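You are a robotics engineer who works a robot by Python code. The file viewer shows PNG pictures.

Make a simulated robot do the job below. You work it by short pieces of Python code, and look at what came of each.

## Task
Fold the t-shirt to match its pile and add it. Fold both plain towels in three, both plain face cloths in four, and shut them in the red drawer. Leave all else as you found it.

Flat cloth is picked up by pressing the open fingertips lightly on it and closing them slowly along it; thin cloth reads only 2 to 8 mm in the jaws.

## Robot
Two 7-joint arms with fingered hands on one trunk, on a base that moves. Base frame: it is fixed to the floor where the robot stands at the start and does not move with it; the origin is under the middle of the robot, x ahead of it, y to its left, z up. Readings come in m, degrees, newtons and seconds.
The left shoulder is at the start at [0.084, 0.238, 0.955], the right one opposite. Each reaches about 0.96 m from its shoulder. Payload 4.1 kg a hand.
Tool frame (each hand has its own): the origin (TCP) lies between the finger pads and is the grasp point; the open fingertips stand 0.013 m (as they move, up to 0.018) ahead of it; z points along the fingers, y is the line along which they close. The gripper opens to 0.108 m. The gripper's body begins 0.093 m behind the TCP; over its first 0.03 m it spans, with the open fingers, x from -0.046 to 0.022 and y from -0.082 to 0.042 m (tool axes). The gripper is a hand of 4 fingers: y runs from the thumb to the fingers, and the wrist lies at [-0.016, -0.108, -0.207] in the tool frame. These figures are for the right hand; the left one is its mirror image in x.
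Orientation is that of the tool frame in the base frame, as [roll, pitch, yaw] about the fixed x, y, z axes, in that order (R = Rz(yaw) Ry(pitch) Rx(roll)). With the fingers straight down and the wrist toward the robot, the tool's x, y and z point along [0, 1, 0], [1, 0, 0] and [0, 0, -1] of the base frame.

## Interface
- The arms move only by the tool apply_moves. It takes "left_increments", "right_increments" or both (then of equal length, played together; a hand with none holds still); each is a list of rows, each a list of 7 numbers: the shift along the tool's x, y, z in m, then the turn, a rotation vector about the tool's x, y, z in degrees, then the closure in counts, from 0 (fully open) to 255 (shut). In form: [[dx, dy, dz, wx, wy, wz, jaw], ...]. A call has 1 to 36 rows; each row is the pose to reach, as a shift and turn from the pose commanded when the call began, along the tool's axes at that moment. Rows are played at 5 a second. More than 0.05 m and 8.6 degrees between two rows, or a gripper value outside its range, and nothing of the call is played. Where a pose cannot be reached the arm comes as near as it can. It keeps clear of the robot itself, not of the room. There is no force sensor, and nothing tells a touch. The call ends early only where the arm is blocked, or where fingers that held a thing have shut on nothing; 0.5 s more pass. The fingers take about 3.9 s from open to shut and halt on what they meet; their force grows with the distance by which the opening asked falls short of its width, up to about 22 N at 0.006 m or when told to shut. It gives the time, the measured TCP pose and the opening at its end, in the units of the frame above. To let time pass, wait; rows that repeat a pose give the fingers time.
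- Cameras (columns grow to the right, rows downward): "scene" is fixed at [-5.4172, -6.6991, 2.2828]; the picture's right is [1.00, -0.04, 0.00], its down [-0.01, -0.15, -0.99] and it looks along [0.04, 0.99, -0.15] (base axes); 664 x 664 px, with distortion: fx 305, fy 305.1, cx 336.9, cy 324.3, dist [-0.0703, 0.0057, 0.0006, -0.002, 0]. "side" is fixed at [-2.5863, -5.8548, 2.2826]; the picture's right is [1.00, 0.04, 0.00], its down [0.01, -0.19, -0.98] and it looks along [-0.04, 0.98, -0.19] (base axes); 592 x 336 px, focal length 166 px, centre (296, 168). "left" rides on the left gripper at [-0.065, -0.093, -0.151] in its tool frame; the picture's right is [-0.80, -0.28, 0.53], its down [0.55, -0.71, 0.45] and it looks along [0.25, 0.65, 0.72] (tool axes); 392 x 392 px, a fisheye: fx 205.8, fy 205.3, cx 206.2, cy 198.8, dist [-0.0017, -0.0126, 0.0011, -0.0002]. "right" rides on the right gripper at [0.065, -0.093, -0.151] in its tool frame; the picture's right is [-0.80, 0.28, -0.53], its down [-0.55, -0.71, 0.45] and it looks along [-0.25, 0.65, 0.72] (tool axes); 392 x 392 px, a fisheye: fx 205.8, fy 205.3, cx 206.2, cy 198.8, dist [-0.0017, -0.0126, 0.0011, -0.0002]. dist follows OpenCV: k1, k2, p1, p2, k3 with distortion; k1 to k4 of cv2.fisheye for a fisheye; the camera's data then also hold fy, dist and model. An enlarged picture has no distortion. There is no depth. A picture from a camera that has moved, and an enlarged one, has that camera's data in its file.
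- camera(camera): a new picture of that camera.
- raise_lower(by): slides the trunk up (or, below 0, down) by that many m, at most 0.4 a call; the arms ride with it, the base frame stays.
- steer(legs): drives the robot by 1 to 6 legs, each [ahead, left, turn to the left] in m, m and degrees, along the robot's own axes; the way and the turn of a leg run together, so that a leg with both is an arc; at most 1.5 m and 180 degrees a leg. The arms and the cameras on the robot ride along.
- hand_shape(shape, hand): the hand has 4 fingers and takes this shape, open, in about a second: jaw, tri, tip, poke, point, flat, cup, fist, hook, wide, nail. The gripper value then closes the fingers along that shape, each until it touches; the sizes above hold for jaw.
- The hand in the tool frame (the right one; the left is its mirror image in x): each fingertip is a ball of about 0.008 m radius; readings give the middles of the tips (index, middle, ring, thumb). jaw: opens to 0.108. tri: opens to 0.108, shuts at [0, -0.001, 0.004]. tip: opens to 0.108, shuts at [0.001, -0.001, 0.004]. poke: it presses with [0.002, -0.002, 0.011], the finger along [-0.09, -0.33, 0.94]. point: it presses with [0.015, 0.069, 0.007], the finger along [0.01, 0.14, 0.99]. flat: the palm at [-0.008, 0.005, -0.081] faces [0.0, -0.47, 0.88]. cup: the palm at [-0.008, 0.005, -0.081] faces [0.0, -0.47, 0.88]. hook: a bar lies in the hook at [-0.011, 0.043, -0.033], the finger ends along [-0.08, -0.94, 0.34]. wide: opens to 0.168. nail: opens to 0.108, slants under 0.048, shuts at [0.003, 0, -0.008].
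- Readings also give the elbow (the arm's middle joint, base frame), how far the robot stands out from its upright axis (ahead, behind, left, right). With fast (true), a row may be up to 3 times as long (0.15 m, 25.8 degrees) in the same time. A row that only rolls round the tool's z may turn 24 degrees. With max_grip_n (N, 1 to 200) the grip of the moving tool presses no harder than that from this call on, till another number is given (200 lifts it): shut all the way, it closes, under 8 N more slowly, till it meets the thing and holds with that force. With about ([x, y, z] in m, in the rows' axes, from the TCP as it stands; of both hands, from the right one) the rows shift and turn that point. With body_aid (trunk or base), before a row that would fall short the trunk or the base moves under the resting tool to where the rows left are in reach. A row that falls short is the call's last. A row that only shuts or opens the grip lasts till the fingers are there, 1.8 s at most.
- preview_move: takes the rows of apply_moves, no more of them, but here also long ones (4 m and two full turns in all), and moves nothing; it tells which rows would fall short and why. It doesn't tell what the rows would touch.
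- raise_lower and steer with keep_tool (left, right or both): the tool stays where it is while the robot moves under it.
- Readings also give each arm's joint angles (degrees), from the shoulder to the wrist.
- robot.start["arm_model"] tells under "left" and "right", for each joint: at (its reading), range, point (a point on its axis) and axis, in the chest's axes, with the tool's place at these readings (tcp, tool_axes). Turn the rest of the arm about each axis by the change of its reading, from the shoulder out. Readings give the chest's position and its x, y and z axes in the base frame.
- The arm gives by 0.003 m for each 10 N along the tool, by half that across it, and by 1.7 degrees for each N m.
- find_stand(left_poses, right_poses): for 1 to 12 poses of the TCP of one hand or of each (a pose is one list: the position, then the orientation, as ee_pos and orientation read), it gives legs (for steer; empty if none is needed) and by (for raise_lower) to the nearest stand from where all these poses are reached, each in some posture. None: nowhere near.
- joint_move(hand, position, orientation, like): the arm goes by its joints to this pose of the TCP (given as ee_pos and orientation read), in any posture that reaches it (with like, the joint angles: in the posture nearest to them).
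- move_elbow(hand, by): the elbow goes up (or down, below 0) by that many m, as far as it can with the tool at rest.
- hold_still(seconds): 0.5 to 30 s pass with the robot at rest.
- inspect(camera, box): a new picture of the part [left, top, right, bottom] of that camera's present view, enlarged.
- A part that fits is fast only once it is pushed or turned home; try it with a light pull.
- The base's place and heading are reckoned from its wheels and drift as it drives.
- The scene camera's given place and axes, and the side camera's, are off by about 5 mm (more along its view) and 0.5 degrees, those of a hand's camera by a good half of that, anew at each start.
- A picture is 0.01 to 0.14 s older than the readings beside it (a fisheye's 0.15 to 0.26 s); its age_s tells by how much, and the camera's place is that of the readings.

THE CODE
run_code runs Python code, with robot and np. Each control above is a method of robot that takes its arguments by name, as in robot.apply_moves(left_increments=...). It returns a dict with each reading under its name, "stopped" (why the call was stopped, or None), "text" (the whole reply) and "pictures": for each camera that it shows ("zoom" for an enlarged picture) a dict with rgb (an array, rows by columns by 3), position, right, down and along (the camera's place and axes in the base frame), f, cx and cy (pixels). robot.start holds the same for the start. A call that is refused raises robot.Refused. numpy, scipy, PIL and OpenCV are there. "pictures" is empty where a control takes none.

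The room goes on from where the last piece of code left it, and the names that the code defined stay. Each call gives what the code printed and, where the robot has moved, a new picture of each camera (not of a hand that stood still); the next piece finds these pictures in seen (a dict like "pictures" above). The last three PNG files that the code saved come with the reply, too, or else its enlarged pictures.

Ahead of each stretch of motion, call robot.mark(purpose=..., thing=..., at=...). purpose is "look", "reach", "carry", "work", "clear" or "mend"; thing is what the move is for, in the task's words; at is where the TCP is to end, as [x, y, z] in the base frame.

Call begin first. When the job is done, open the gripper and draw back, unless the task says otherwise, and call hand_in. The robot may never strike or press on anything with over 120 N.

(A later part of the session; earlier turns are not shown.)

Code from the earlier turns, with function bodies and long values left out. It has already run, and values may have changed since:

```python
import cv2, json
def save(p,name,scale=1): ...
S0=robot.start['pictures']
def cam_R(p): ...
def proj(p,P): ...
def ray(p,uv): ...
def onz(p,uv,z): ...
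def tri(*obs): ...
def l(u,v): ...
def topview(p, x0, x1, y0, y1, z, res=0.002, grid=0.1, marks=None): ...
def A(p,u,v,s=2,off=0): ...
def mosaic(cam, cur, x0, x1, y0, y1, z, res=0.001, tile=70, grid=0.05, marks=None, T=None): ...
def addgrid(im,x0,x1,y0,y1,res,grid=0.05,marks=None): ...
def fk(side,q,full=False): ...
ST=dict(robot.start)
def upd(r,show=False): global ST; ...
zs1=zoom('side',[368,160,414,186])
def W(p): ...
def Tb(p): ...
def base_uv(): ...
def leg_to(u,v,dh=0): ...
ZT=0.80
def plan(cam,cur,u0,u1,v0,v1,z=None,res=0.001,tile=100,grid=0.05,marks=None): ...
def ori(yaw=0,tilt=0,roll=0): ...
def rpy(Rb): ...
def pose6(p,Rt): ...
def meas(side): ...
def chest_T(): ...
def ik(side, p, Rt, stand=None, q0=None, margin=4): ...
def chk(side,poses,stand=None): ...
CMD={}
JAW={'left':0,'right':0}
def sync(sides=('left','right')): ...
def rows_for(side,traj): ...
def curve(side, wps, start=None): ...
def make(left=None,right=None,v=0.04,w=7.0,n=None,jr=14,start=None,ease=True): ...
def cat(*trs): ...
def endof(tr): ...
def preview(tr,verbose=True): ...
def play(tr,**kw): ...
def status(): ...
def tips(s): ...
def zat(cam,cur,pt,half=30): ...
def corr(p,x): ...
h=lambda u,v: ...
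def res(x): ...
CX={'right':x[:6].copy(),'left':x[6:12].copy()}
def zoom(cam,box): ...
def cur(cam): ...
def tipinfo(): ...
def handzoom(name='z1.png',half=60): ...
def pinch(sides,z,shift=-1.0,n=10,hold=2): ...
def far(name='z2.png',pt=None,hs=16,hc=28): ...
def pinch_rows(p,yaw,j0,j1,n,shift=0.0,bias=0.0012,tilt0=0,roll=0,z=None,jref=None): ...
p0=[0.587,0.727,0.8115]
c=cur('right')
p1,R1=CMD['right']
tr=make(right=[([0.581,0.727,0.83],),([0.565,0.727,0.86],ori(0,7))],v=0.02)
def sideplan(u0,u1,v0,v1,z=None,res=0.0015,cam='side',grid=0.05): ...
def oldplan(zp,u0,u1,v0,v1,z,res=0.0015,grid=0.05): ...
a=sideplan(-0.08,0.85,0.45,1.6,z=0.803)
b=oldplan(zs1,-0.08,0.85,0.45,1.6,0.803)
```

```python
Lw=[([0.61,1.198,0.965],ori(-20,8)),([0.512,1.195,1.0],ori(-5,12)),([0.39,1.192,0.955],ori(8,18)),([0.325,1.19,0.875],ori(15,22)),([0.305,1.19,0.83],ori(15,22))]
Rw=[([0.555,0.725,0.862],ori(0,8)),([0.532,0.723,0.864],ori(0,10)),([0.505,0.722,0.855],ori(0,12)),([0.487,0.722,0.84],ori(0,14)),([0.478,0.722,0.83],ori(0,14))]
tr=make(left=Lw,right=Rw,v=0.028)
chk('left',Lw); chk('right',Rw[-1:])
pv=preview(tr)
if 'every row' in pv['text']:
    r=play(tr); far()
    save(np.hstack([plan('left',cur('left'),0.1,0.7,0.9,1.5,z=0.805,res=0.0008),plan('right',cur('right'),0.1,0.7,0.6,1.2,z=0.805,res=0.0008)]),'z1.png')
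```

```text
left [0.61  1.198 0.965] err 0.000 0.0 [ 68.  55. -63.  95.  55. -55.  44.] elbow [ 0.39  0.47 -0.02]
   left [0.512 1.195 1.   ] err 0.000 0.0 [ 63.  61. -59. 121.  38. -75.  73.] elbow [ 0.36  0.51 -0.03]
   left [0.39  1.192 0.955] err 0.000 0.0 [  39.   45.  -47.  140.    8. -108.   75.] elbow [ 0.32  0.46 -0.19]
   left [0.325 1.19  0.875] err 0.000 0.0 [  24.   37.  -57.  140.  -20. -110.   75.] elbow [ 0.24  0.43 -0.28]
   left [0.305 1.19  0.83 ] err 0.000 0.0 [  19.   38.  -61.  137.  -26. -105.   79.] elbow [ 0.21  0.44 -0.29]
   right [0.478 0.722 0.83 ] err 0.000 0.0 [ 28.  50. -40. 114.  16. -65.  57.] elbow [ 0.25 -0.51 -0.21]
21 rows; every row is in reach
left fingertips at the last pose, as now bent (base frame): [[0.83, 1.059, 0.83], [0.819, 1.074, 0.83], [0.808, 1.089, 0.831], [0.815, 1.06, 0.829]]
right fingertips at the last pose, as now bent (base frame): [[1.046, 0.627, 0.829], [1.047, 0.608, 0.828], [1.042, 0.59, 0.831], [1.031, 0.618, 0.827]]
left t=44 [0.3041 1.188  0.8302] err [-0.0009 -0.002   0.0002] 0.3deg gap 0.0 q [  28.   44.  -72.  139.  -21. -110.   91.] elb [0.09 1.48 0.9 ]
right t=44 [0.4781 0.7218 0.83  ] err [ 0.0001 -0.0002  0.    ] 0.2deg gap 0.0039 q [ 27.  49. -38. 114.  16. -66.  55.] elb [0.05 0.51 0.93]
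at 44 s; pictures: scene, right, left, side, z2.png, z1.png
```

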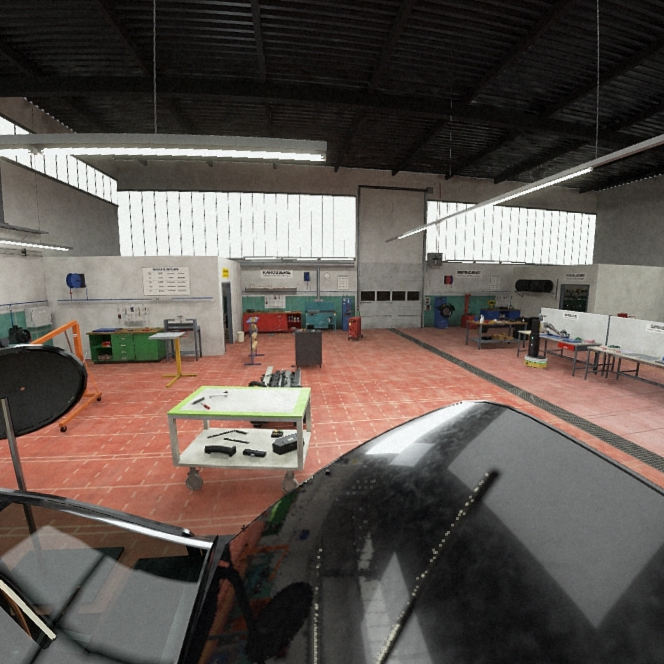

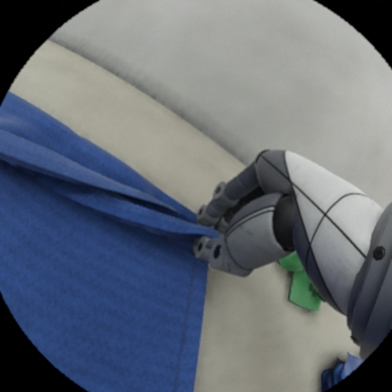

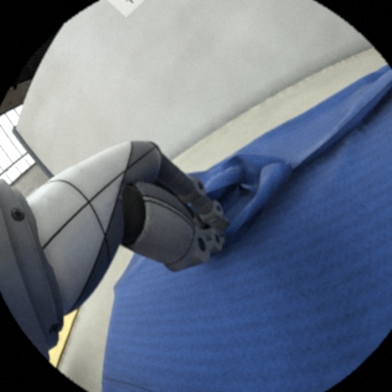

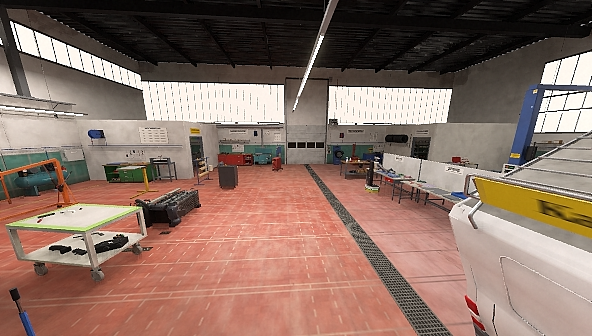

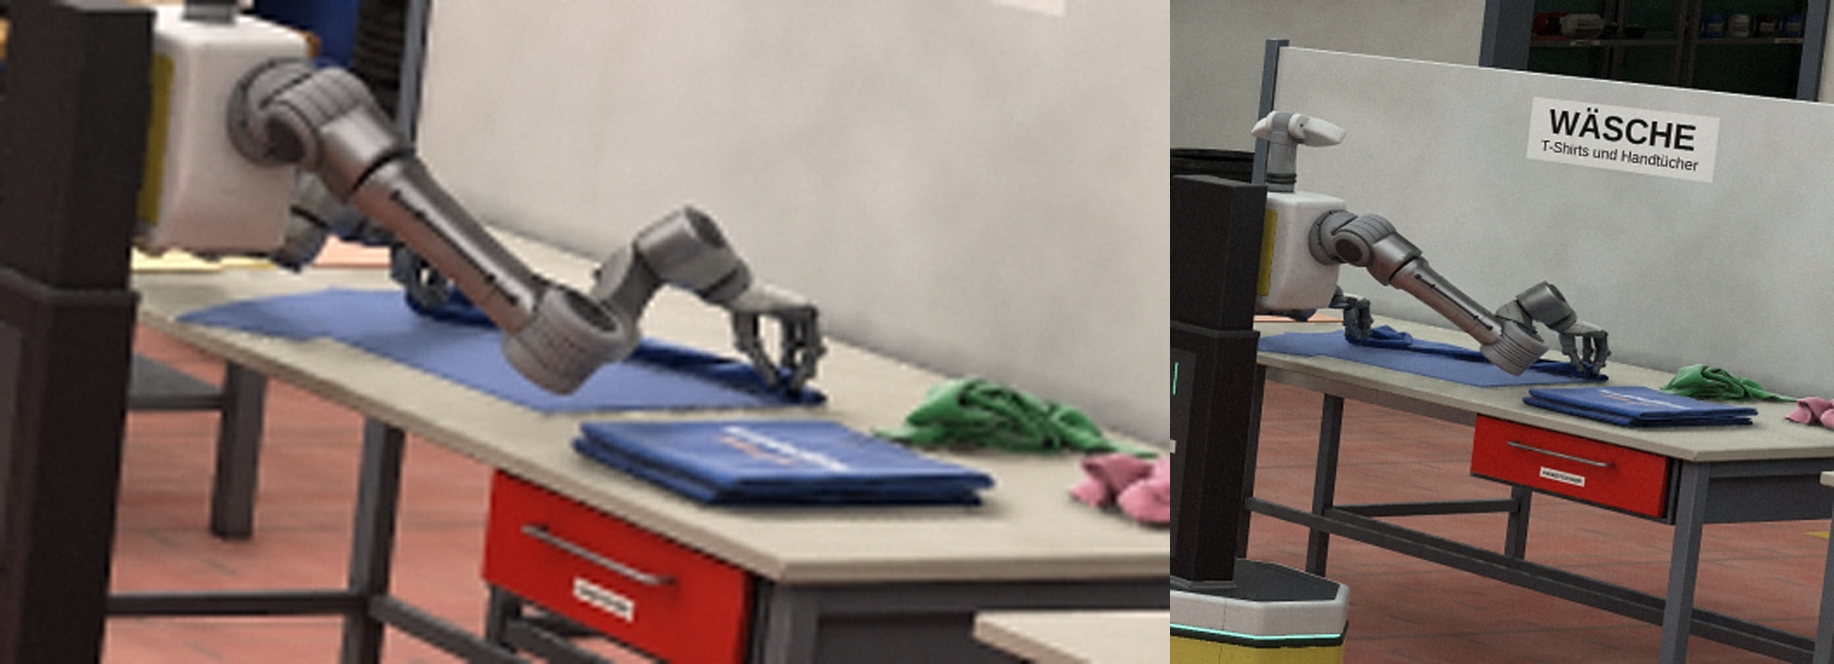

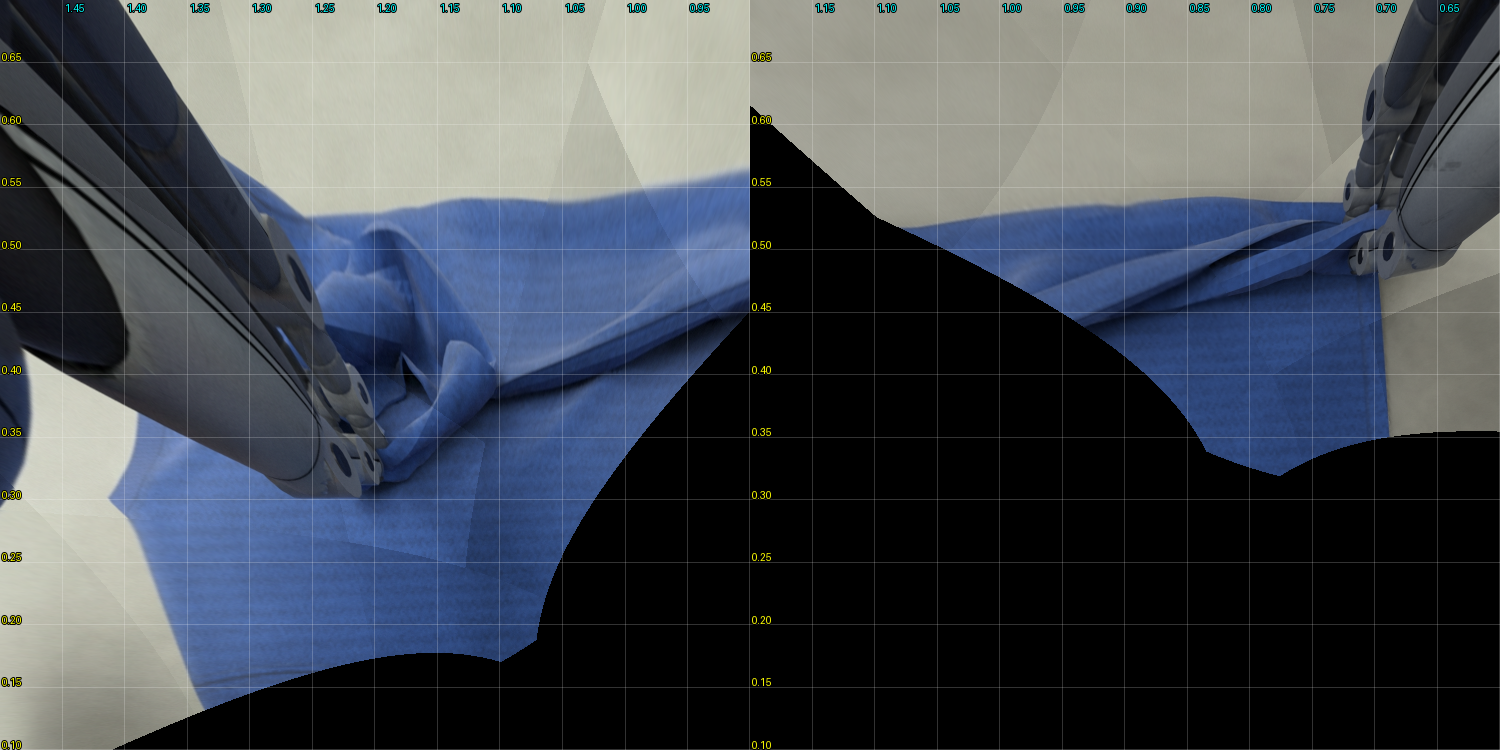

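```python
robot.mark(purpose='clear',thing='t-shirt',at=[float(x) for x in W([0.36,0.76,1.0])])
print(ST['left_fingertips'])
Lw=[([0.30,1.19,0.84],ori(15,15),190),([0.30,1.20,0.88],ori(10,8),150),([0.32,1.22,0.94],ori(5,0),135),([0.34,1.24,1.02],ori(0,-10),135)]
Rw=[([0.462,0.722,0.824],ori(0,0),190),([0.385,0.722,0.823],ori(0,-8),150),([0.36,0.73,0.86],ori(0,-8),135),([0.36,0.76,1.0],ori(0,-10),135)]
tr=make(left=Lw,right=Rw,v=0.03)
pv=preview(tr)
if 'every row' in pv['text']:
    r=play(tr)
    save(np.hstack([plan('left',cur('left'),0.0,0.7,0.85,1.5,z=0.805,res=0.0008),plan('right',cur('right'),0.0,0.7,0.6,1.25,z=0.805,res=0.0008)]),'z1.png')
```

```text
[[-0.0114, 0.0113, 0.0052], [0.0107, 0.0068, 0.0036], [0.0278, 0.0017, 0.0006], [-0.0036, 0.0005, 0.0018]]
18 rows; left hand would fall short: row 11, 12, 13, 14, 15, 16, 17, 18 (row 11: the arm would meet the robot's body; short by 0.032 m and 4.0 degrees; another posture of the arm reaches the last pose; with body_aid the robot looks for a place from which the rows are in reach)
left fingertips at the last pose, as now bent (base frame): [[0.855, 1.107, 1.013], [0.849, 1.127, 1.014], [0.843, 1.144, 1.019], [0.844, 1.114, 1.019]]
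right fingertips at the last pose, as now bent (base frame): [[0.923, 0.653, 0.992], [0.924, 0.634, 0.994], [0.921, 0.616, 0.999], [0.908, 0.644, 0.998]]
at 44 s; pictures: scene, side
```

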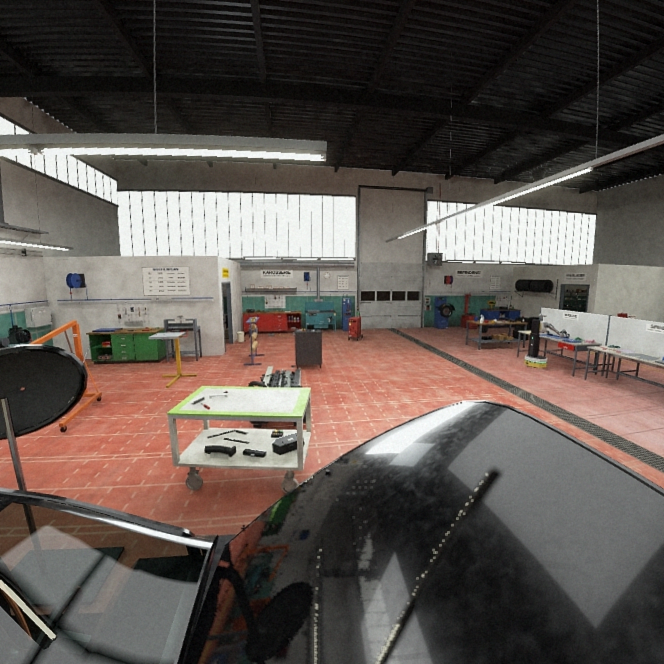

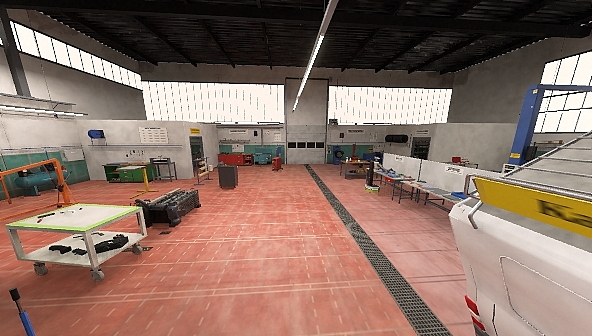

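```python
def go(tr,**kw):
    N=len(next(iter(tr.values()))); idx=np.unique(np.round(np.linspace(0,N-1,min(N,36))).astype(int))
    pv=robot.preview_move(**{s+'_increments':rows_for(s,[x[i] for i in idx]) for s,x in tr.items()})
    if 'every row' not in pv['text']:
        print('NOT PLAYED',N,pv['text'].split('fingertips')[0]); return None
    return play(tr,**kw)
Lw=[([0.305,1.19,0.84],ori(15,15),190),([0.32,1.21,0.88],ori(5,8),150),([0.36,1.27,0.93],ori(0,0),135),([0.40,1.33,0.98],ori(0,-10),135)]
Rw=[([0.462,0.722,0.824],ori(0,0),190),([0.385,0.722,0.823],ori(0,-8),150),([0.37,0.725,0.86],ori(0,-8),135),([0.40,0.73,0.97],ori(0,-10),135)]
r=go(make(left=Lw,right=Rw,v=0.03))
if r: save(np.hstack([plan('left',cur('left'),0.0,0.7,0.85,1.5,z=0.805,res=0.0008),plan('right',cur('right'),0.0,0.7,0.6,1.25,z=0.805,res=0.0008)]),'z1.png')
```

```text
STOPPED: stopped in row 10 (left hand): the arm was blocked; the commanded pose is now the measured one
!! off left 0.19057912181266803
!! off right 0.14763195684168384
time: 46.2
left_ee_pos: [0.8252, 1.0764, 0.868]
left_orientation: [170.4, 0.0, 103.5]
left_finger_gap: 0.0439
left_shape: jaw
left_fingertips: [[-0.0081, 0.0298, 0.0043], [0.0101, 0.0302, 0.0042], [0.0282, 0.031, -0.0002], [0.0031, -0.0304, 0.003]]
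left_joint angles: [22.0, 38.3, -45.6, 144.2, -0.4, -109.1, 68.1]
left_elbow: [0.551, 1.31, 0.871]
right_ee_pos: [0.9601, 0.6094, 0.8226]
right_orientation: [-174.3, 0.1, 95.8]
right_finger_gap: 0.0426
right_shape: jaw
right_fingertips: [[0.0083, 0.0299, 0.0036], [-0.0107, 0.0306, 0.0034], [-0.0267, 0.0304, 0.0004], [-0.0026, -0.0307, 0.0027]]
right_joint angles: [30.1, 54.4, -38.3, 121.7, 36.9, -82.3, 54.8]
right_elbow: [0.64, 0.344, 0.967]
left joints allow a turn about the tool's z of: [310.0, -10.0]
right joints allow a turn about the tool's z of: [100.0, -230.0]
trunk travel left (down, up): [-0.657, 0.283]
robot x, y, heading: [0.3433, 0.8492, 4.0]
stands out: [0.67, 0.29, 0.53, 0.6]
chest position: [0.3497, 0.8481, 1.15]
chest axes: [[0.9978, 0.0655, -0.004], [-0.0655, 0.9979, -0.0001], [0.004, 0.0004, 1.0]]
stopped in row 10 (left hand): the arm was blocked; the commanded pose is now the measured one
left t=46 [0.3161 1.2006 0.868 ] err [0. 0. 0.] 0.0deg gap 0.0439 q [  22.   38.  -46.  144.   -0. -109.   68.] elb [0.07 1.46 0.87]
right t=46 [0.4032 0.7224 0.8226] err [0. 0. 0.] 0.0deg gap 0.0426 q [ 30.  54. -38. 122.  37. -82.  55.] elb [0.06 0.49 0.97]
at 47 s; pictures: scene, right, left, side, z1.png
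```

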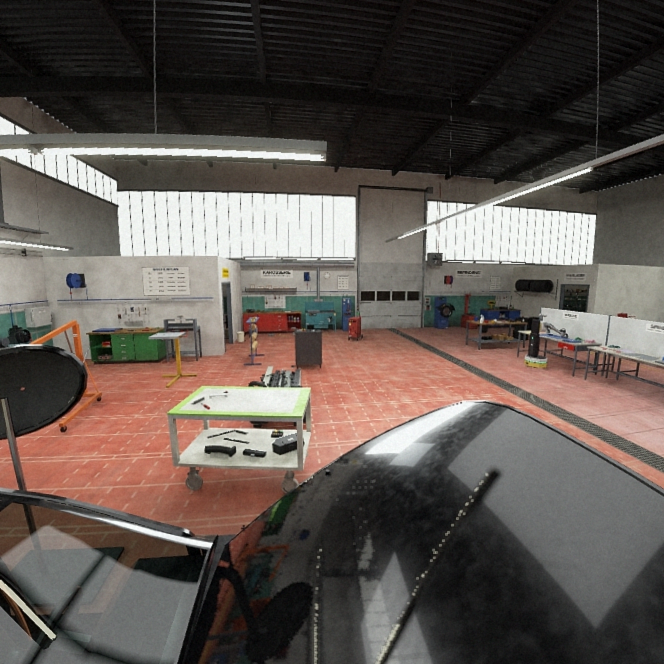

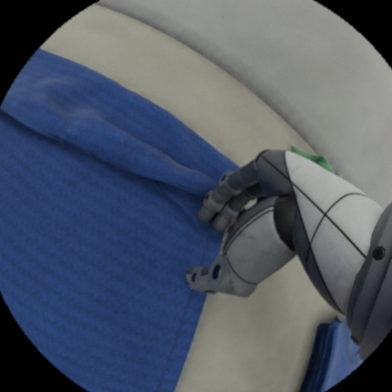

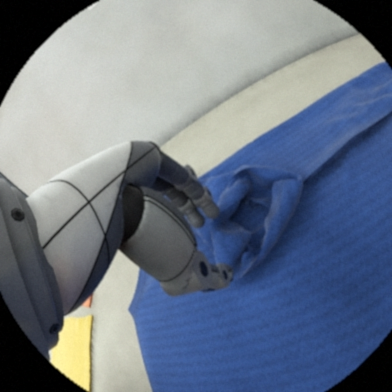

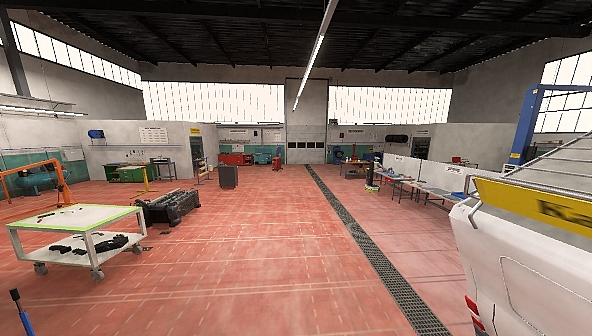

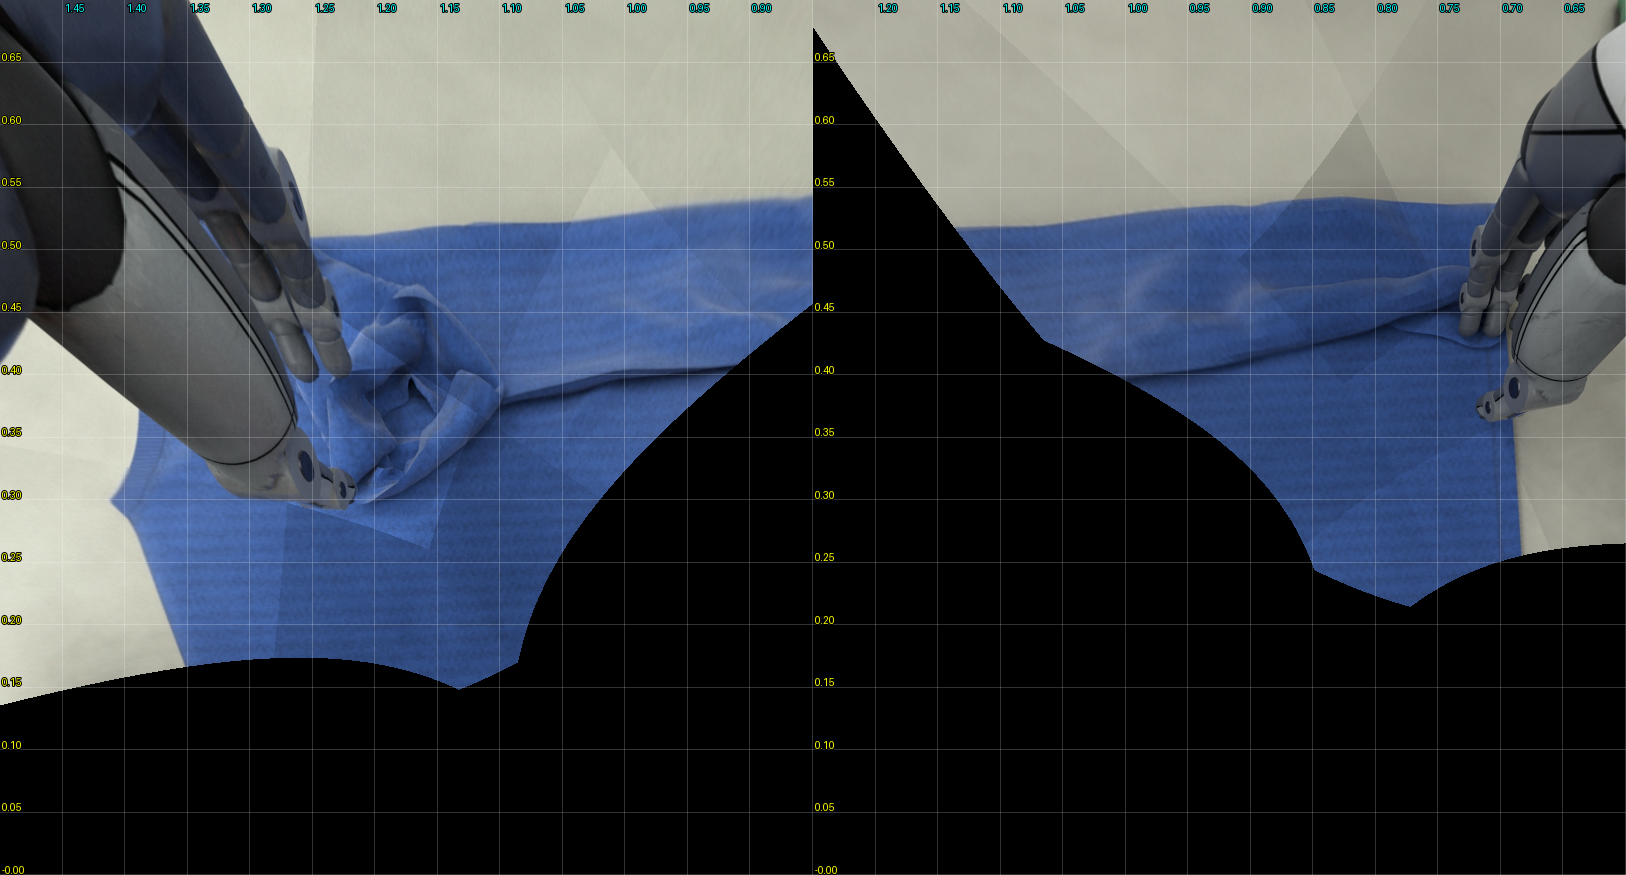

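```python
r=upd(robot.raise_lower(by=0.15)); sync(); JAW['left']=150; JAW['right']=153; status()
save(np.hstack([plan('left',cur('left'),0.0,0.7,0.85,1.5,z=0.805,res=0.0008),plan('right',cur('right'),0.0,0.7,0.6,1.25,z=0.805,res=0.0008)]),'z1.png')
far(pt=[0.35,1.05,0.85]);
```

```text
left t=49 [0.3148 1.1999 1.0175] err [0. 0. 0.] 0.0deg gap 0.0447 q [  22.   38.  -46.  144.   -1. -109.   68.] elb [0.07 1.46 1.02]
right t=49 [0.4034 0.7216 0.9722] err [0. 0. 0.] 0.0deg gap 0.0429 q [ 30.  54. -38. 122.  37. -82.  55.] elb [0.06 0.49 1.12]
at 49 s; pictures: scene, right, left, side, z1.png, z2.png
```

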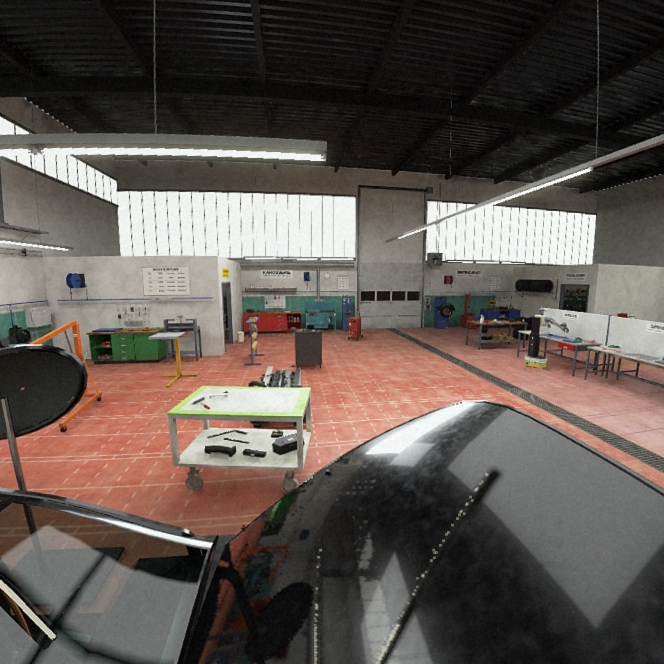

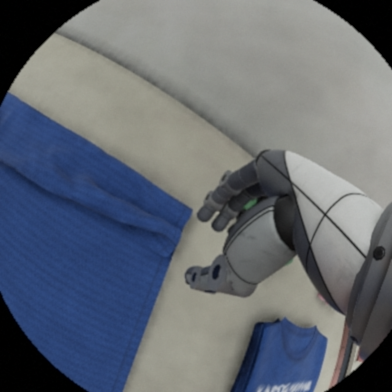

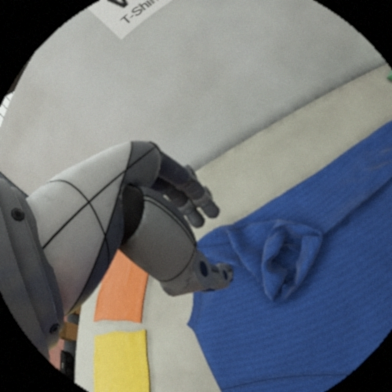

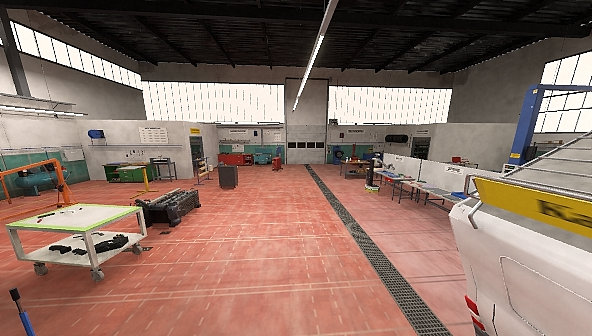

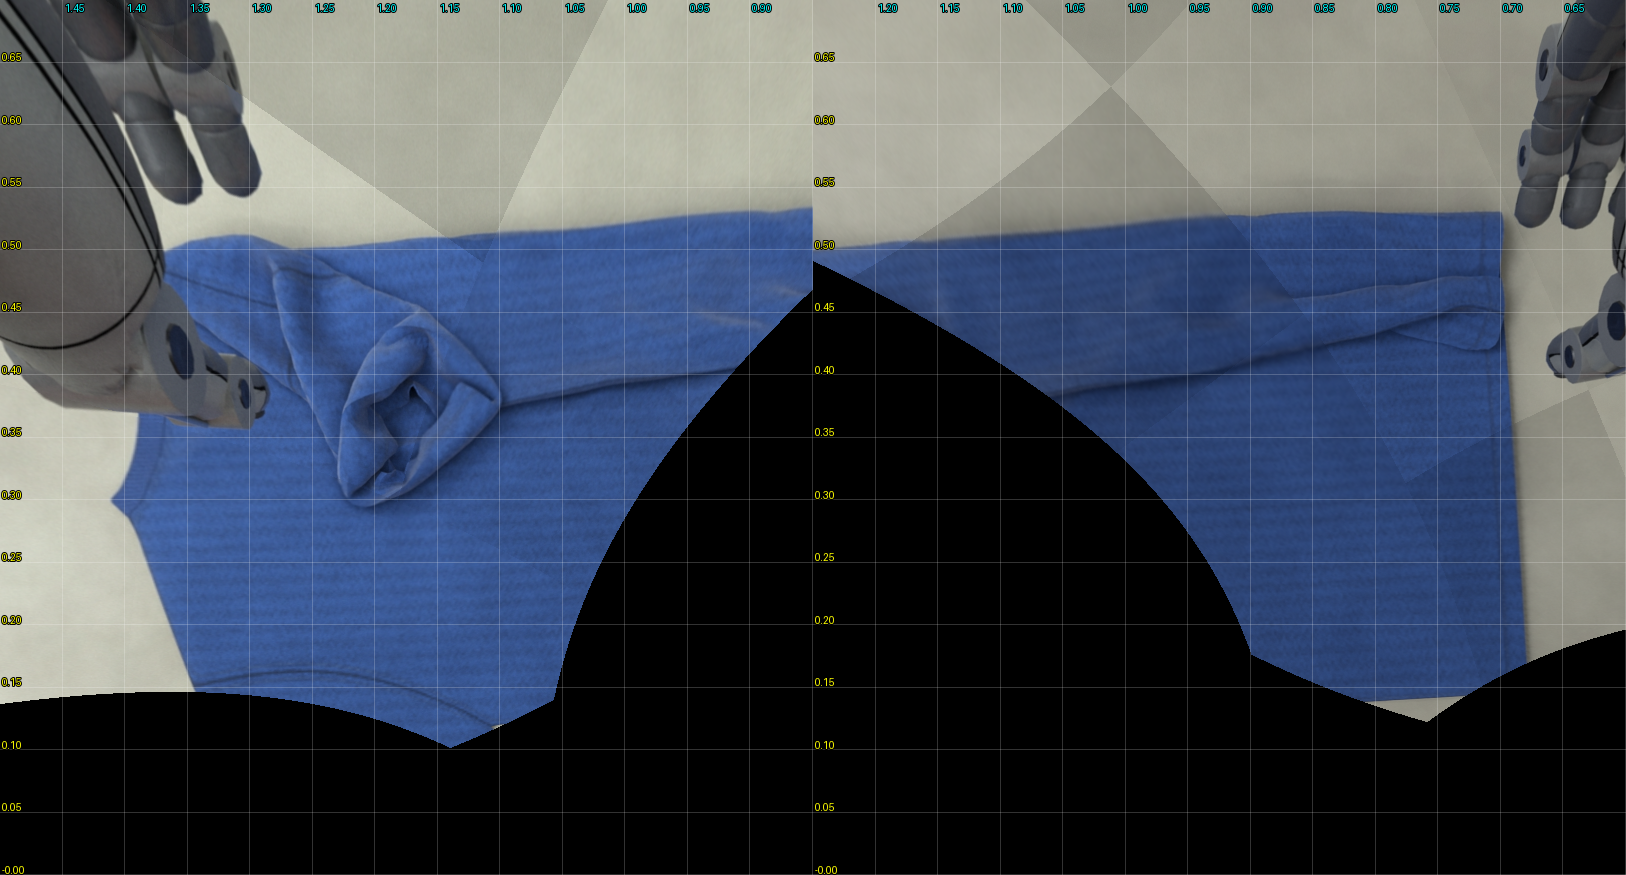

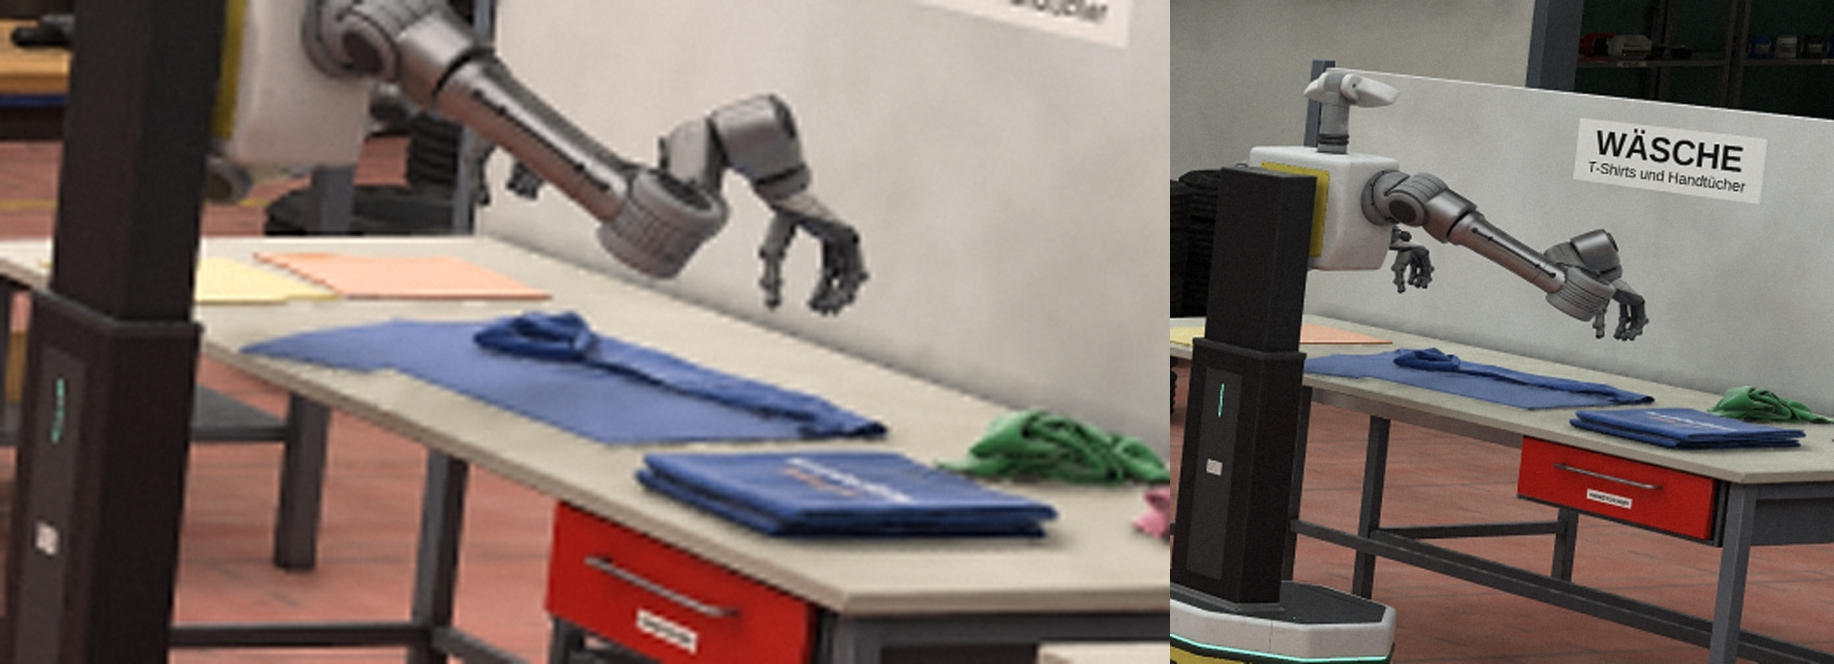

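```python
cL=cur('left'); cR=cur('right')
a=plan('left',cL,0.25,0.55,1.05,1.42,z=0.815,res=0.0004,tile=60)
zl=zat('left',cL,[0.39,1.19,0.815],half=48); zr=zat('right',cR,[0.39,1.19,0.815],half=35)
save(a,'z1.png'); save(np.hstack([zl['rgb'],zr['rgb']]),'z2.png',2)
u,v=proj(S0['scene'],W([0.4,1.2,0.82]))[0]; b=zoom('scene',[u-9,v-9,u+9,v+9]); save(b,'z3.png')
```

```text
at 49 s; pictures: z1.png, z2.png, z3.png
```

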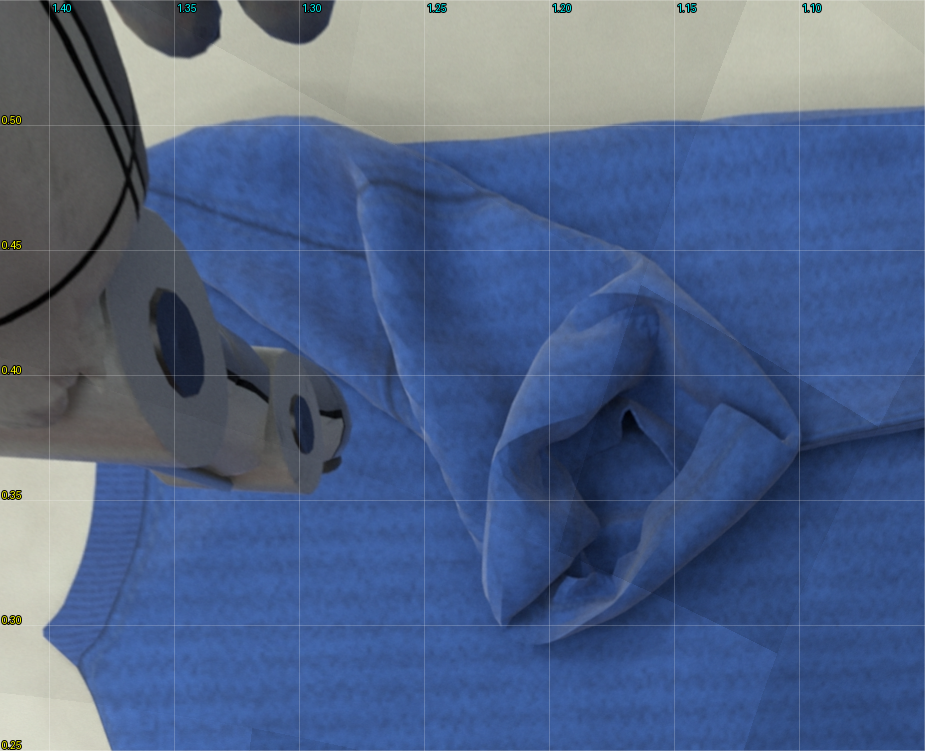

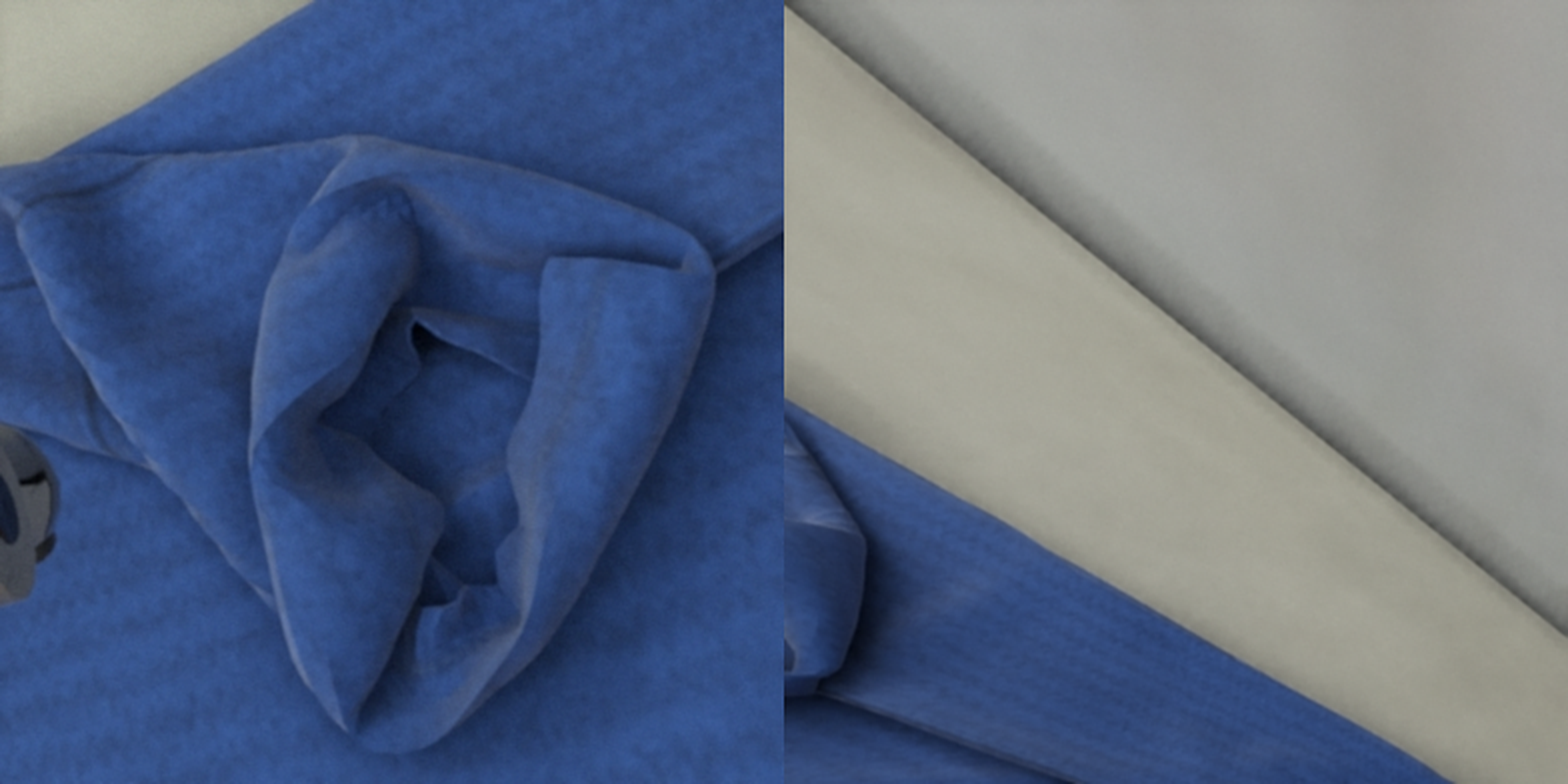

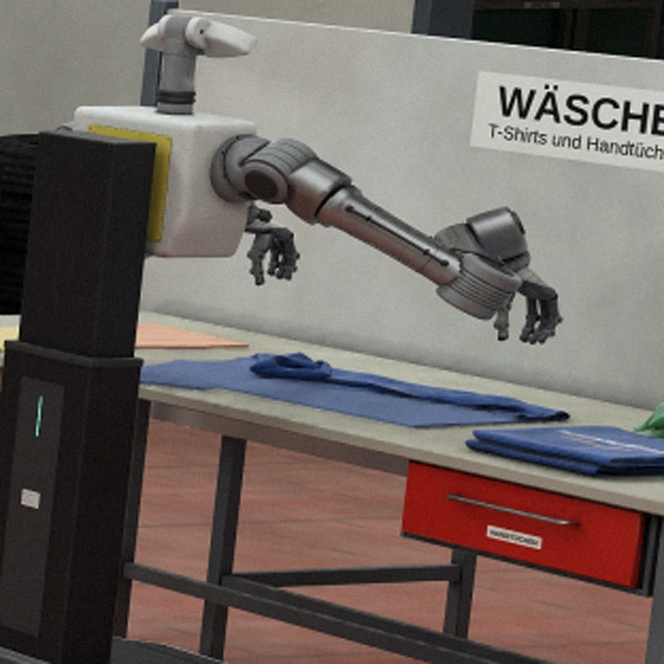

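```python
robot.mark(purpose='reach',thing='t-shirt',at=[float(x) for x in W([0.34,1.19,0.83])])
r=upd(robot.steer(legs=[[-0.12,-0.02,0]])); sync(); status(); print(base_uv())
cL=cur('left'); cR=cur('right')
save(np.hstack([plan('left',cL,-0.1,0.82,0.85,1.6,z=0.803,res=0.001),plan('right',cR,-0.1,0.82,0.45,1.25,z=0.803,res=0.001)]),'z1.png')
zl2=zat('left',cL,[0.39,1.19,0.815],half=48); save(np.hstack([zl['rgb'],zl2['rgb']]),'z2.png',2)
```

```text
left t=51 [0.1964 1.1837 1.0176] err [0. 0. 0.] 0.0deg gap 0.0447 q [  22.   38.  -46.  144.   -1. -109.   68.] elb [-0.05  1.44  1.02]
right t=51 [0.283  0.7051 0.972 ] err [0. 0. 0.] 0.0deg gap 0.0429 q [ 30.  54. -38. 122.  37. -82.  55.] elb [-0.06  0.47  1.12]
(np.float64(-0.3066508733389199), np.float64(1.0075469278800258), np.float64(-2.0))
at 51 s; pictures: scene, right, left, side, z1.png, z2.png
```

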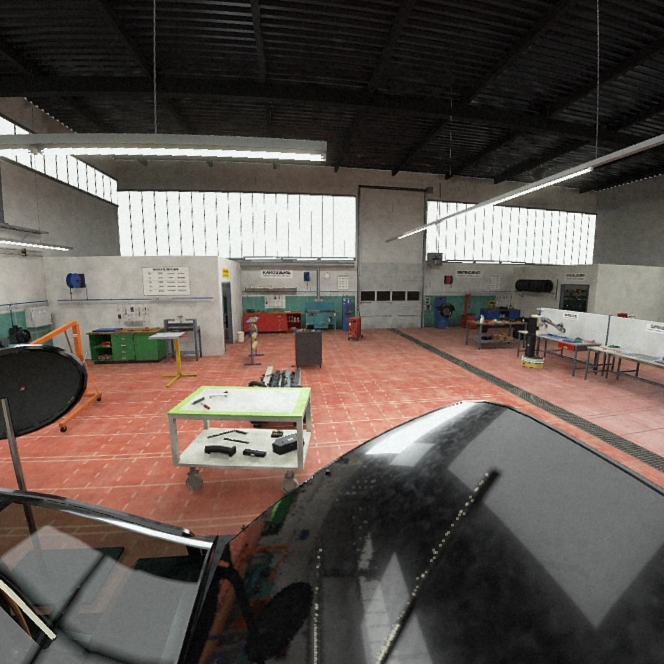

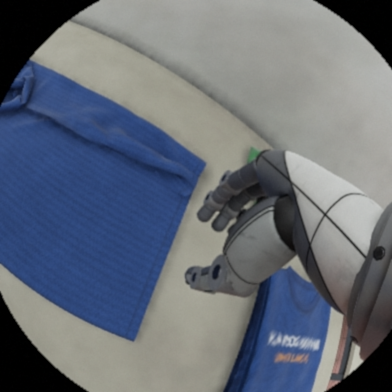

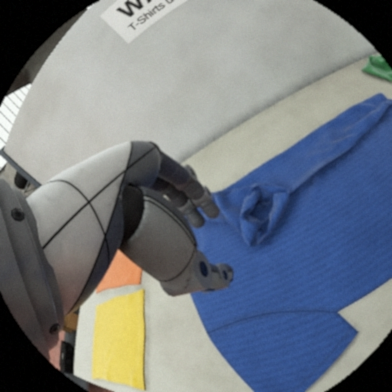

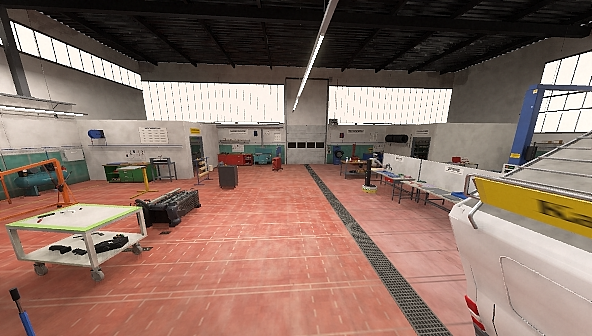

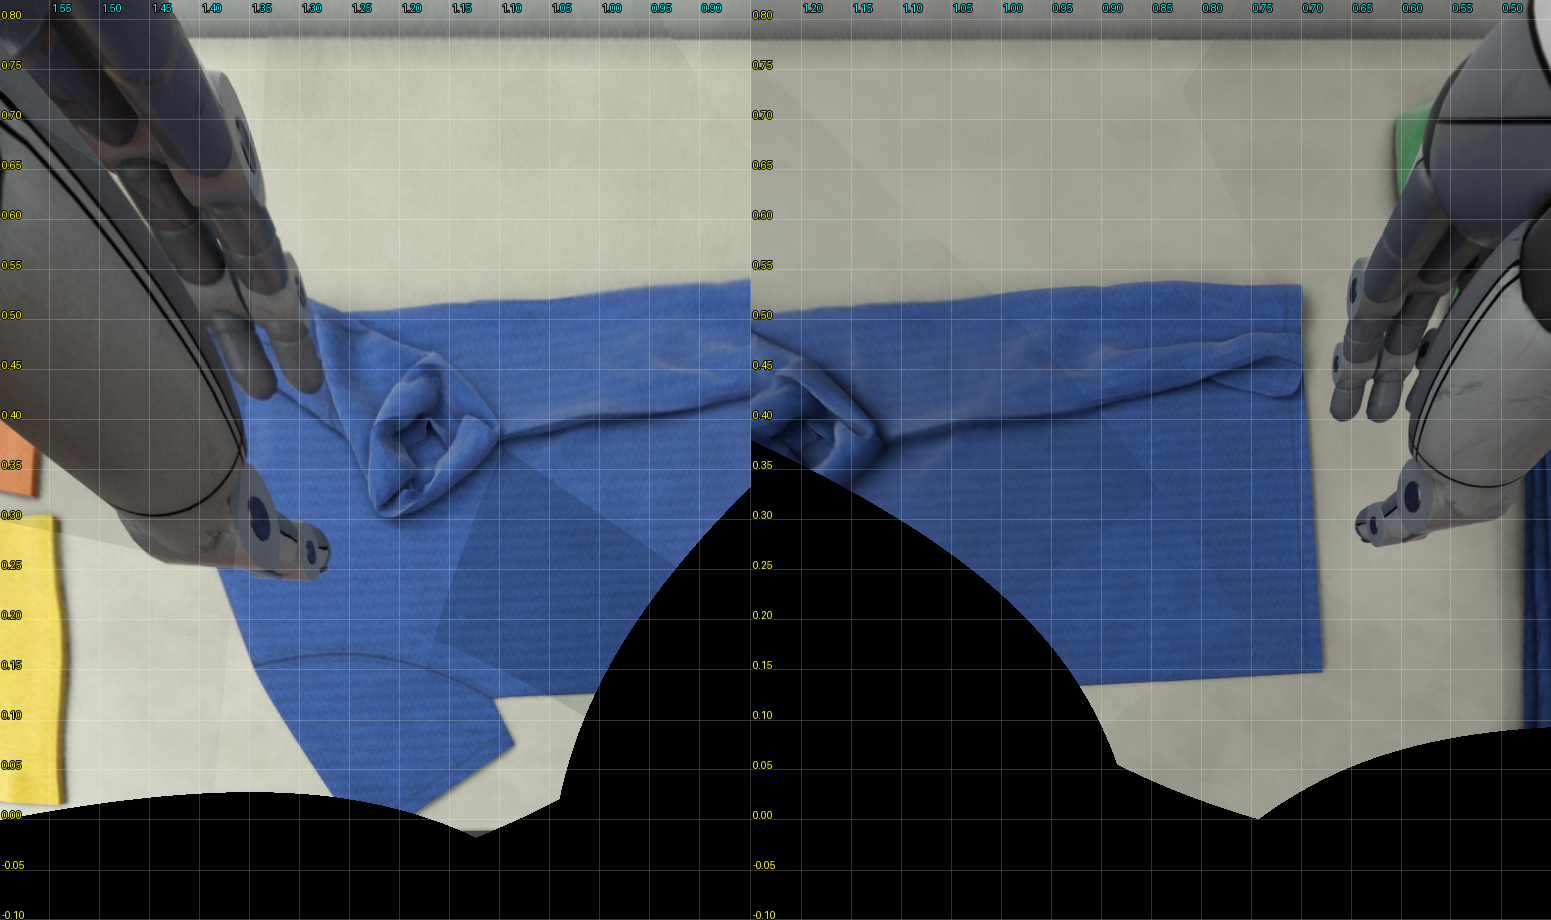

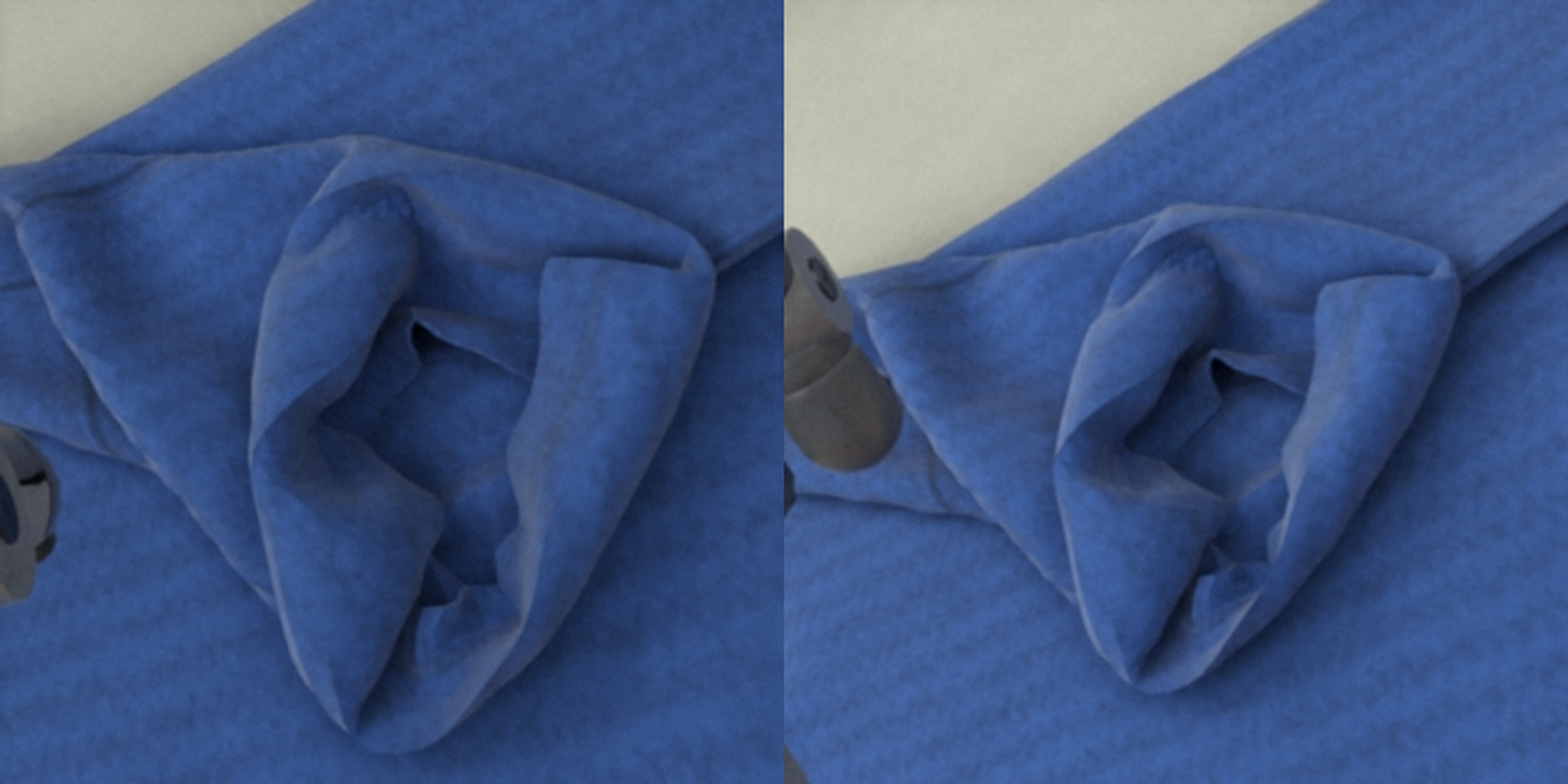

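```python
for nm,a,b in [('tip',(443,512),(1226,505)),('apex',(347,731),(1131,682)),('ridge mid',(251,452),(1057,457)),('ridge top',(355,138),(1172,207)),('B',(545,257),(1320,286)),('armpit',(712,262),(1459,283)),('hole',(416,323),(1214,358)),('shoulder',(17,215),(868,315)),('notch',(318,425),(1130,445)),('cuff',(421,607),(1199,575))]:
    X,e=tri(A(zl,*a),A(zl2,*b,off=784)); print(nm,Tb(X),e)
```

```text
tip [0.3365 1.1796 0.8203] [0.0002, 0.0002]
apex [0.2975 1.2171 0.8231] [0.0002, 0.0002]
ridge mid [0.3529 1.2116 0.8487] [0.0003, 0.0003]
ridge top [0.4337 1.1608 0.8335] [0.0001, 0.0001]
B [0.3814 1.1324 0.8301] [0.0004, 0.0004]
armpit [0.3708 1.1012 0.8184] [0.0009, 0.0009]
hole [0.3814 1.1675 0.8236] [0.0001, 0.0001]
shoulder [0.4631 1.2689 0.8306] [0.0002, 0.0002]
notch [0.3638 1.1983 0.827 ] [0.0011, 0.0011]
cuff [0.3164 1.1912 0.8256] [0.0003, 0.0003]
at 51 s; pictures: none, as the robot has not moved
```

```python
def enh(im,lo=1,hi=99.5):
    g=im.astype(float).mean(2) if im.ndim==3 else im
    g=cv2.GaussianBlur(g,(0,0),0.8); a,b=np.percentile(g,[lo,hi]); g=np.clip((g-a)/(b-a),0,1)
    return np.repeat((g*255).astype(np.uint8)[...,None],3,2)
ims=[zat('left',cL,[0.365,1.18,0.825],half=32) for i in range(3)]
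m=np.mean([x['rgb'].astype(float) for x in ims],0)
save(enh(m[...,2]),'z1.png',3)
```

```text
at 51 s; pictures: z1.png
```

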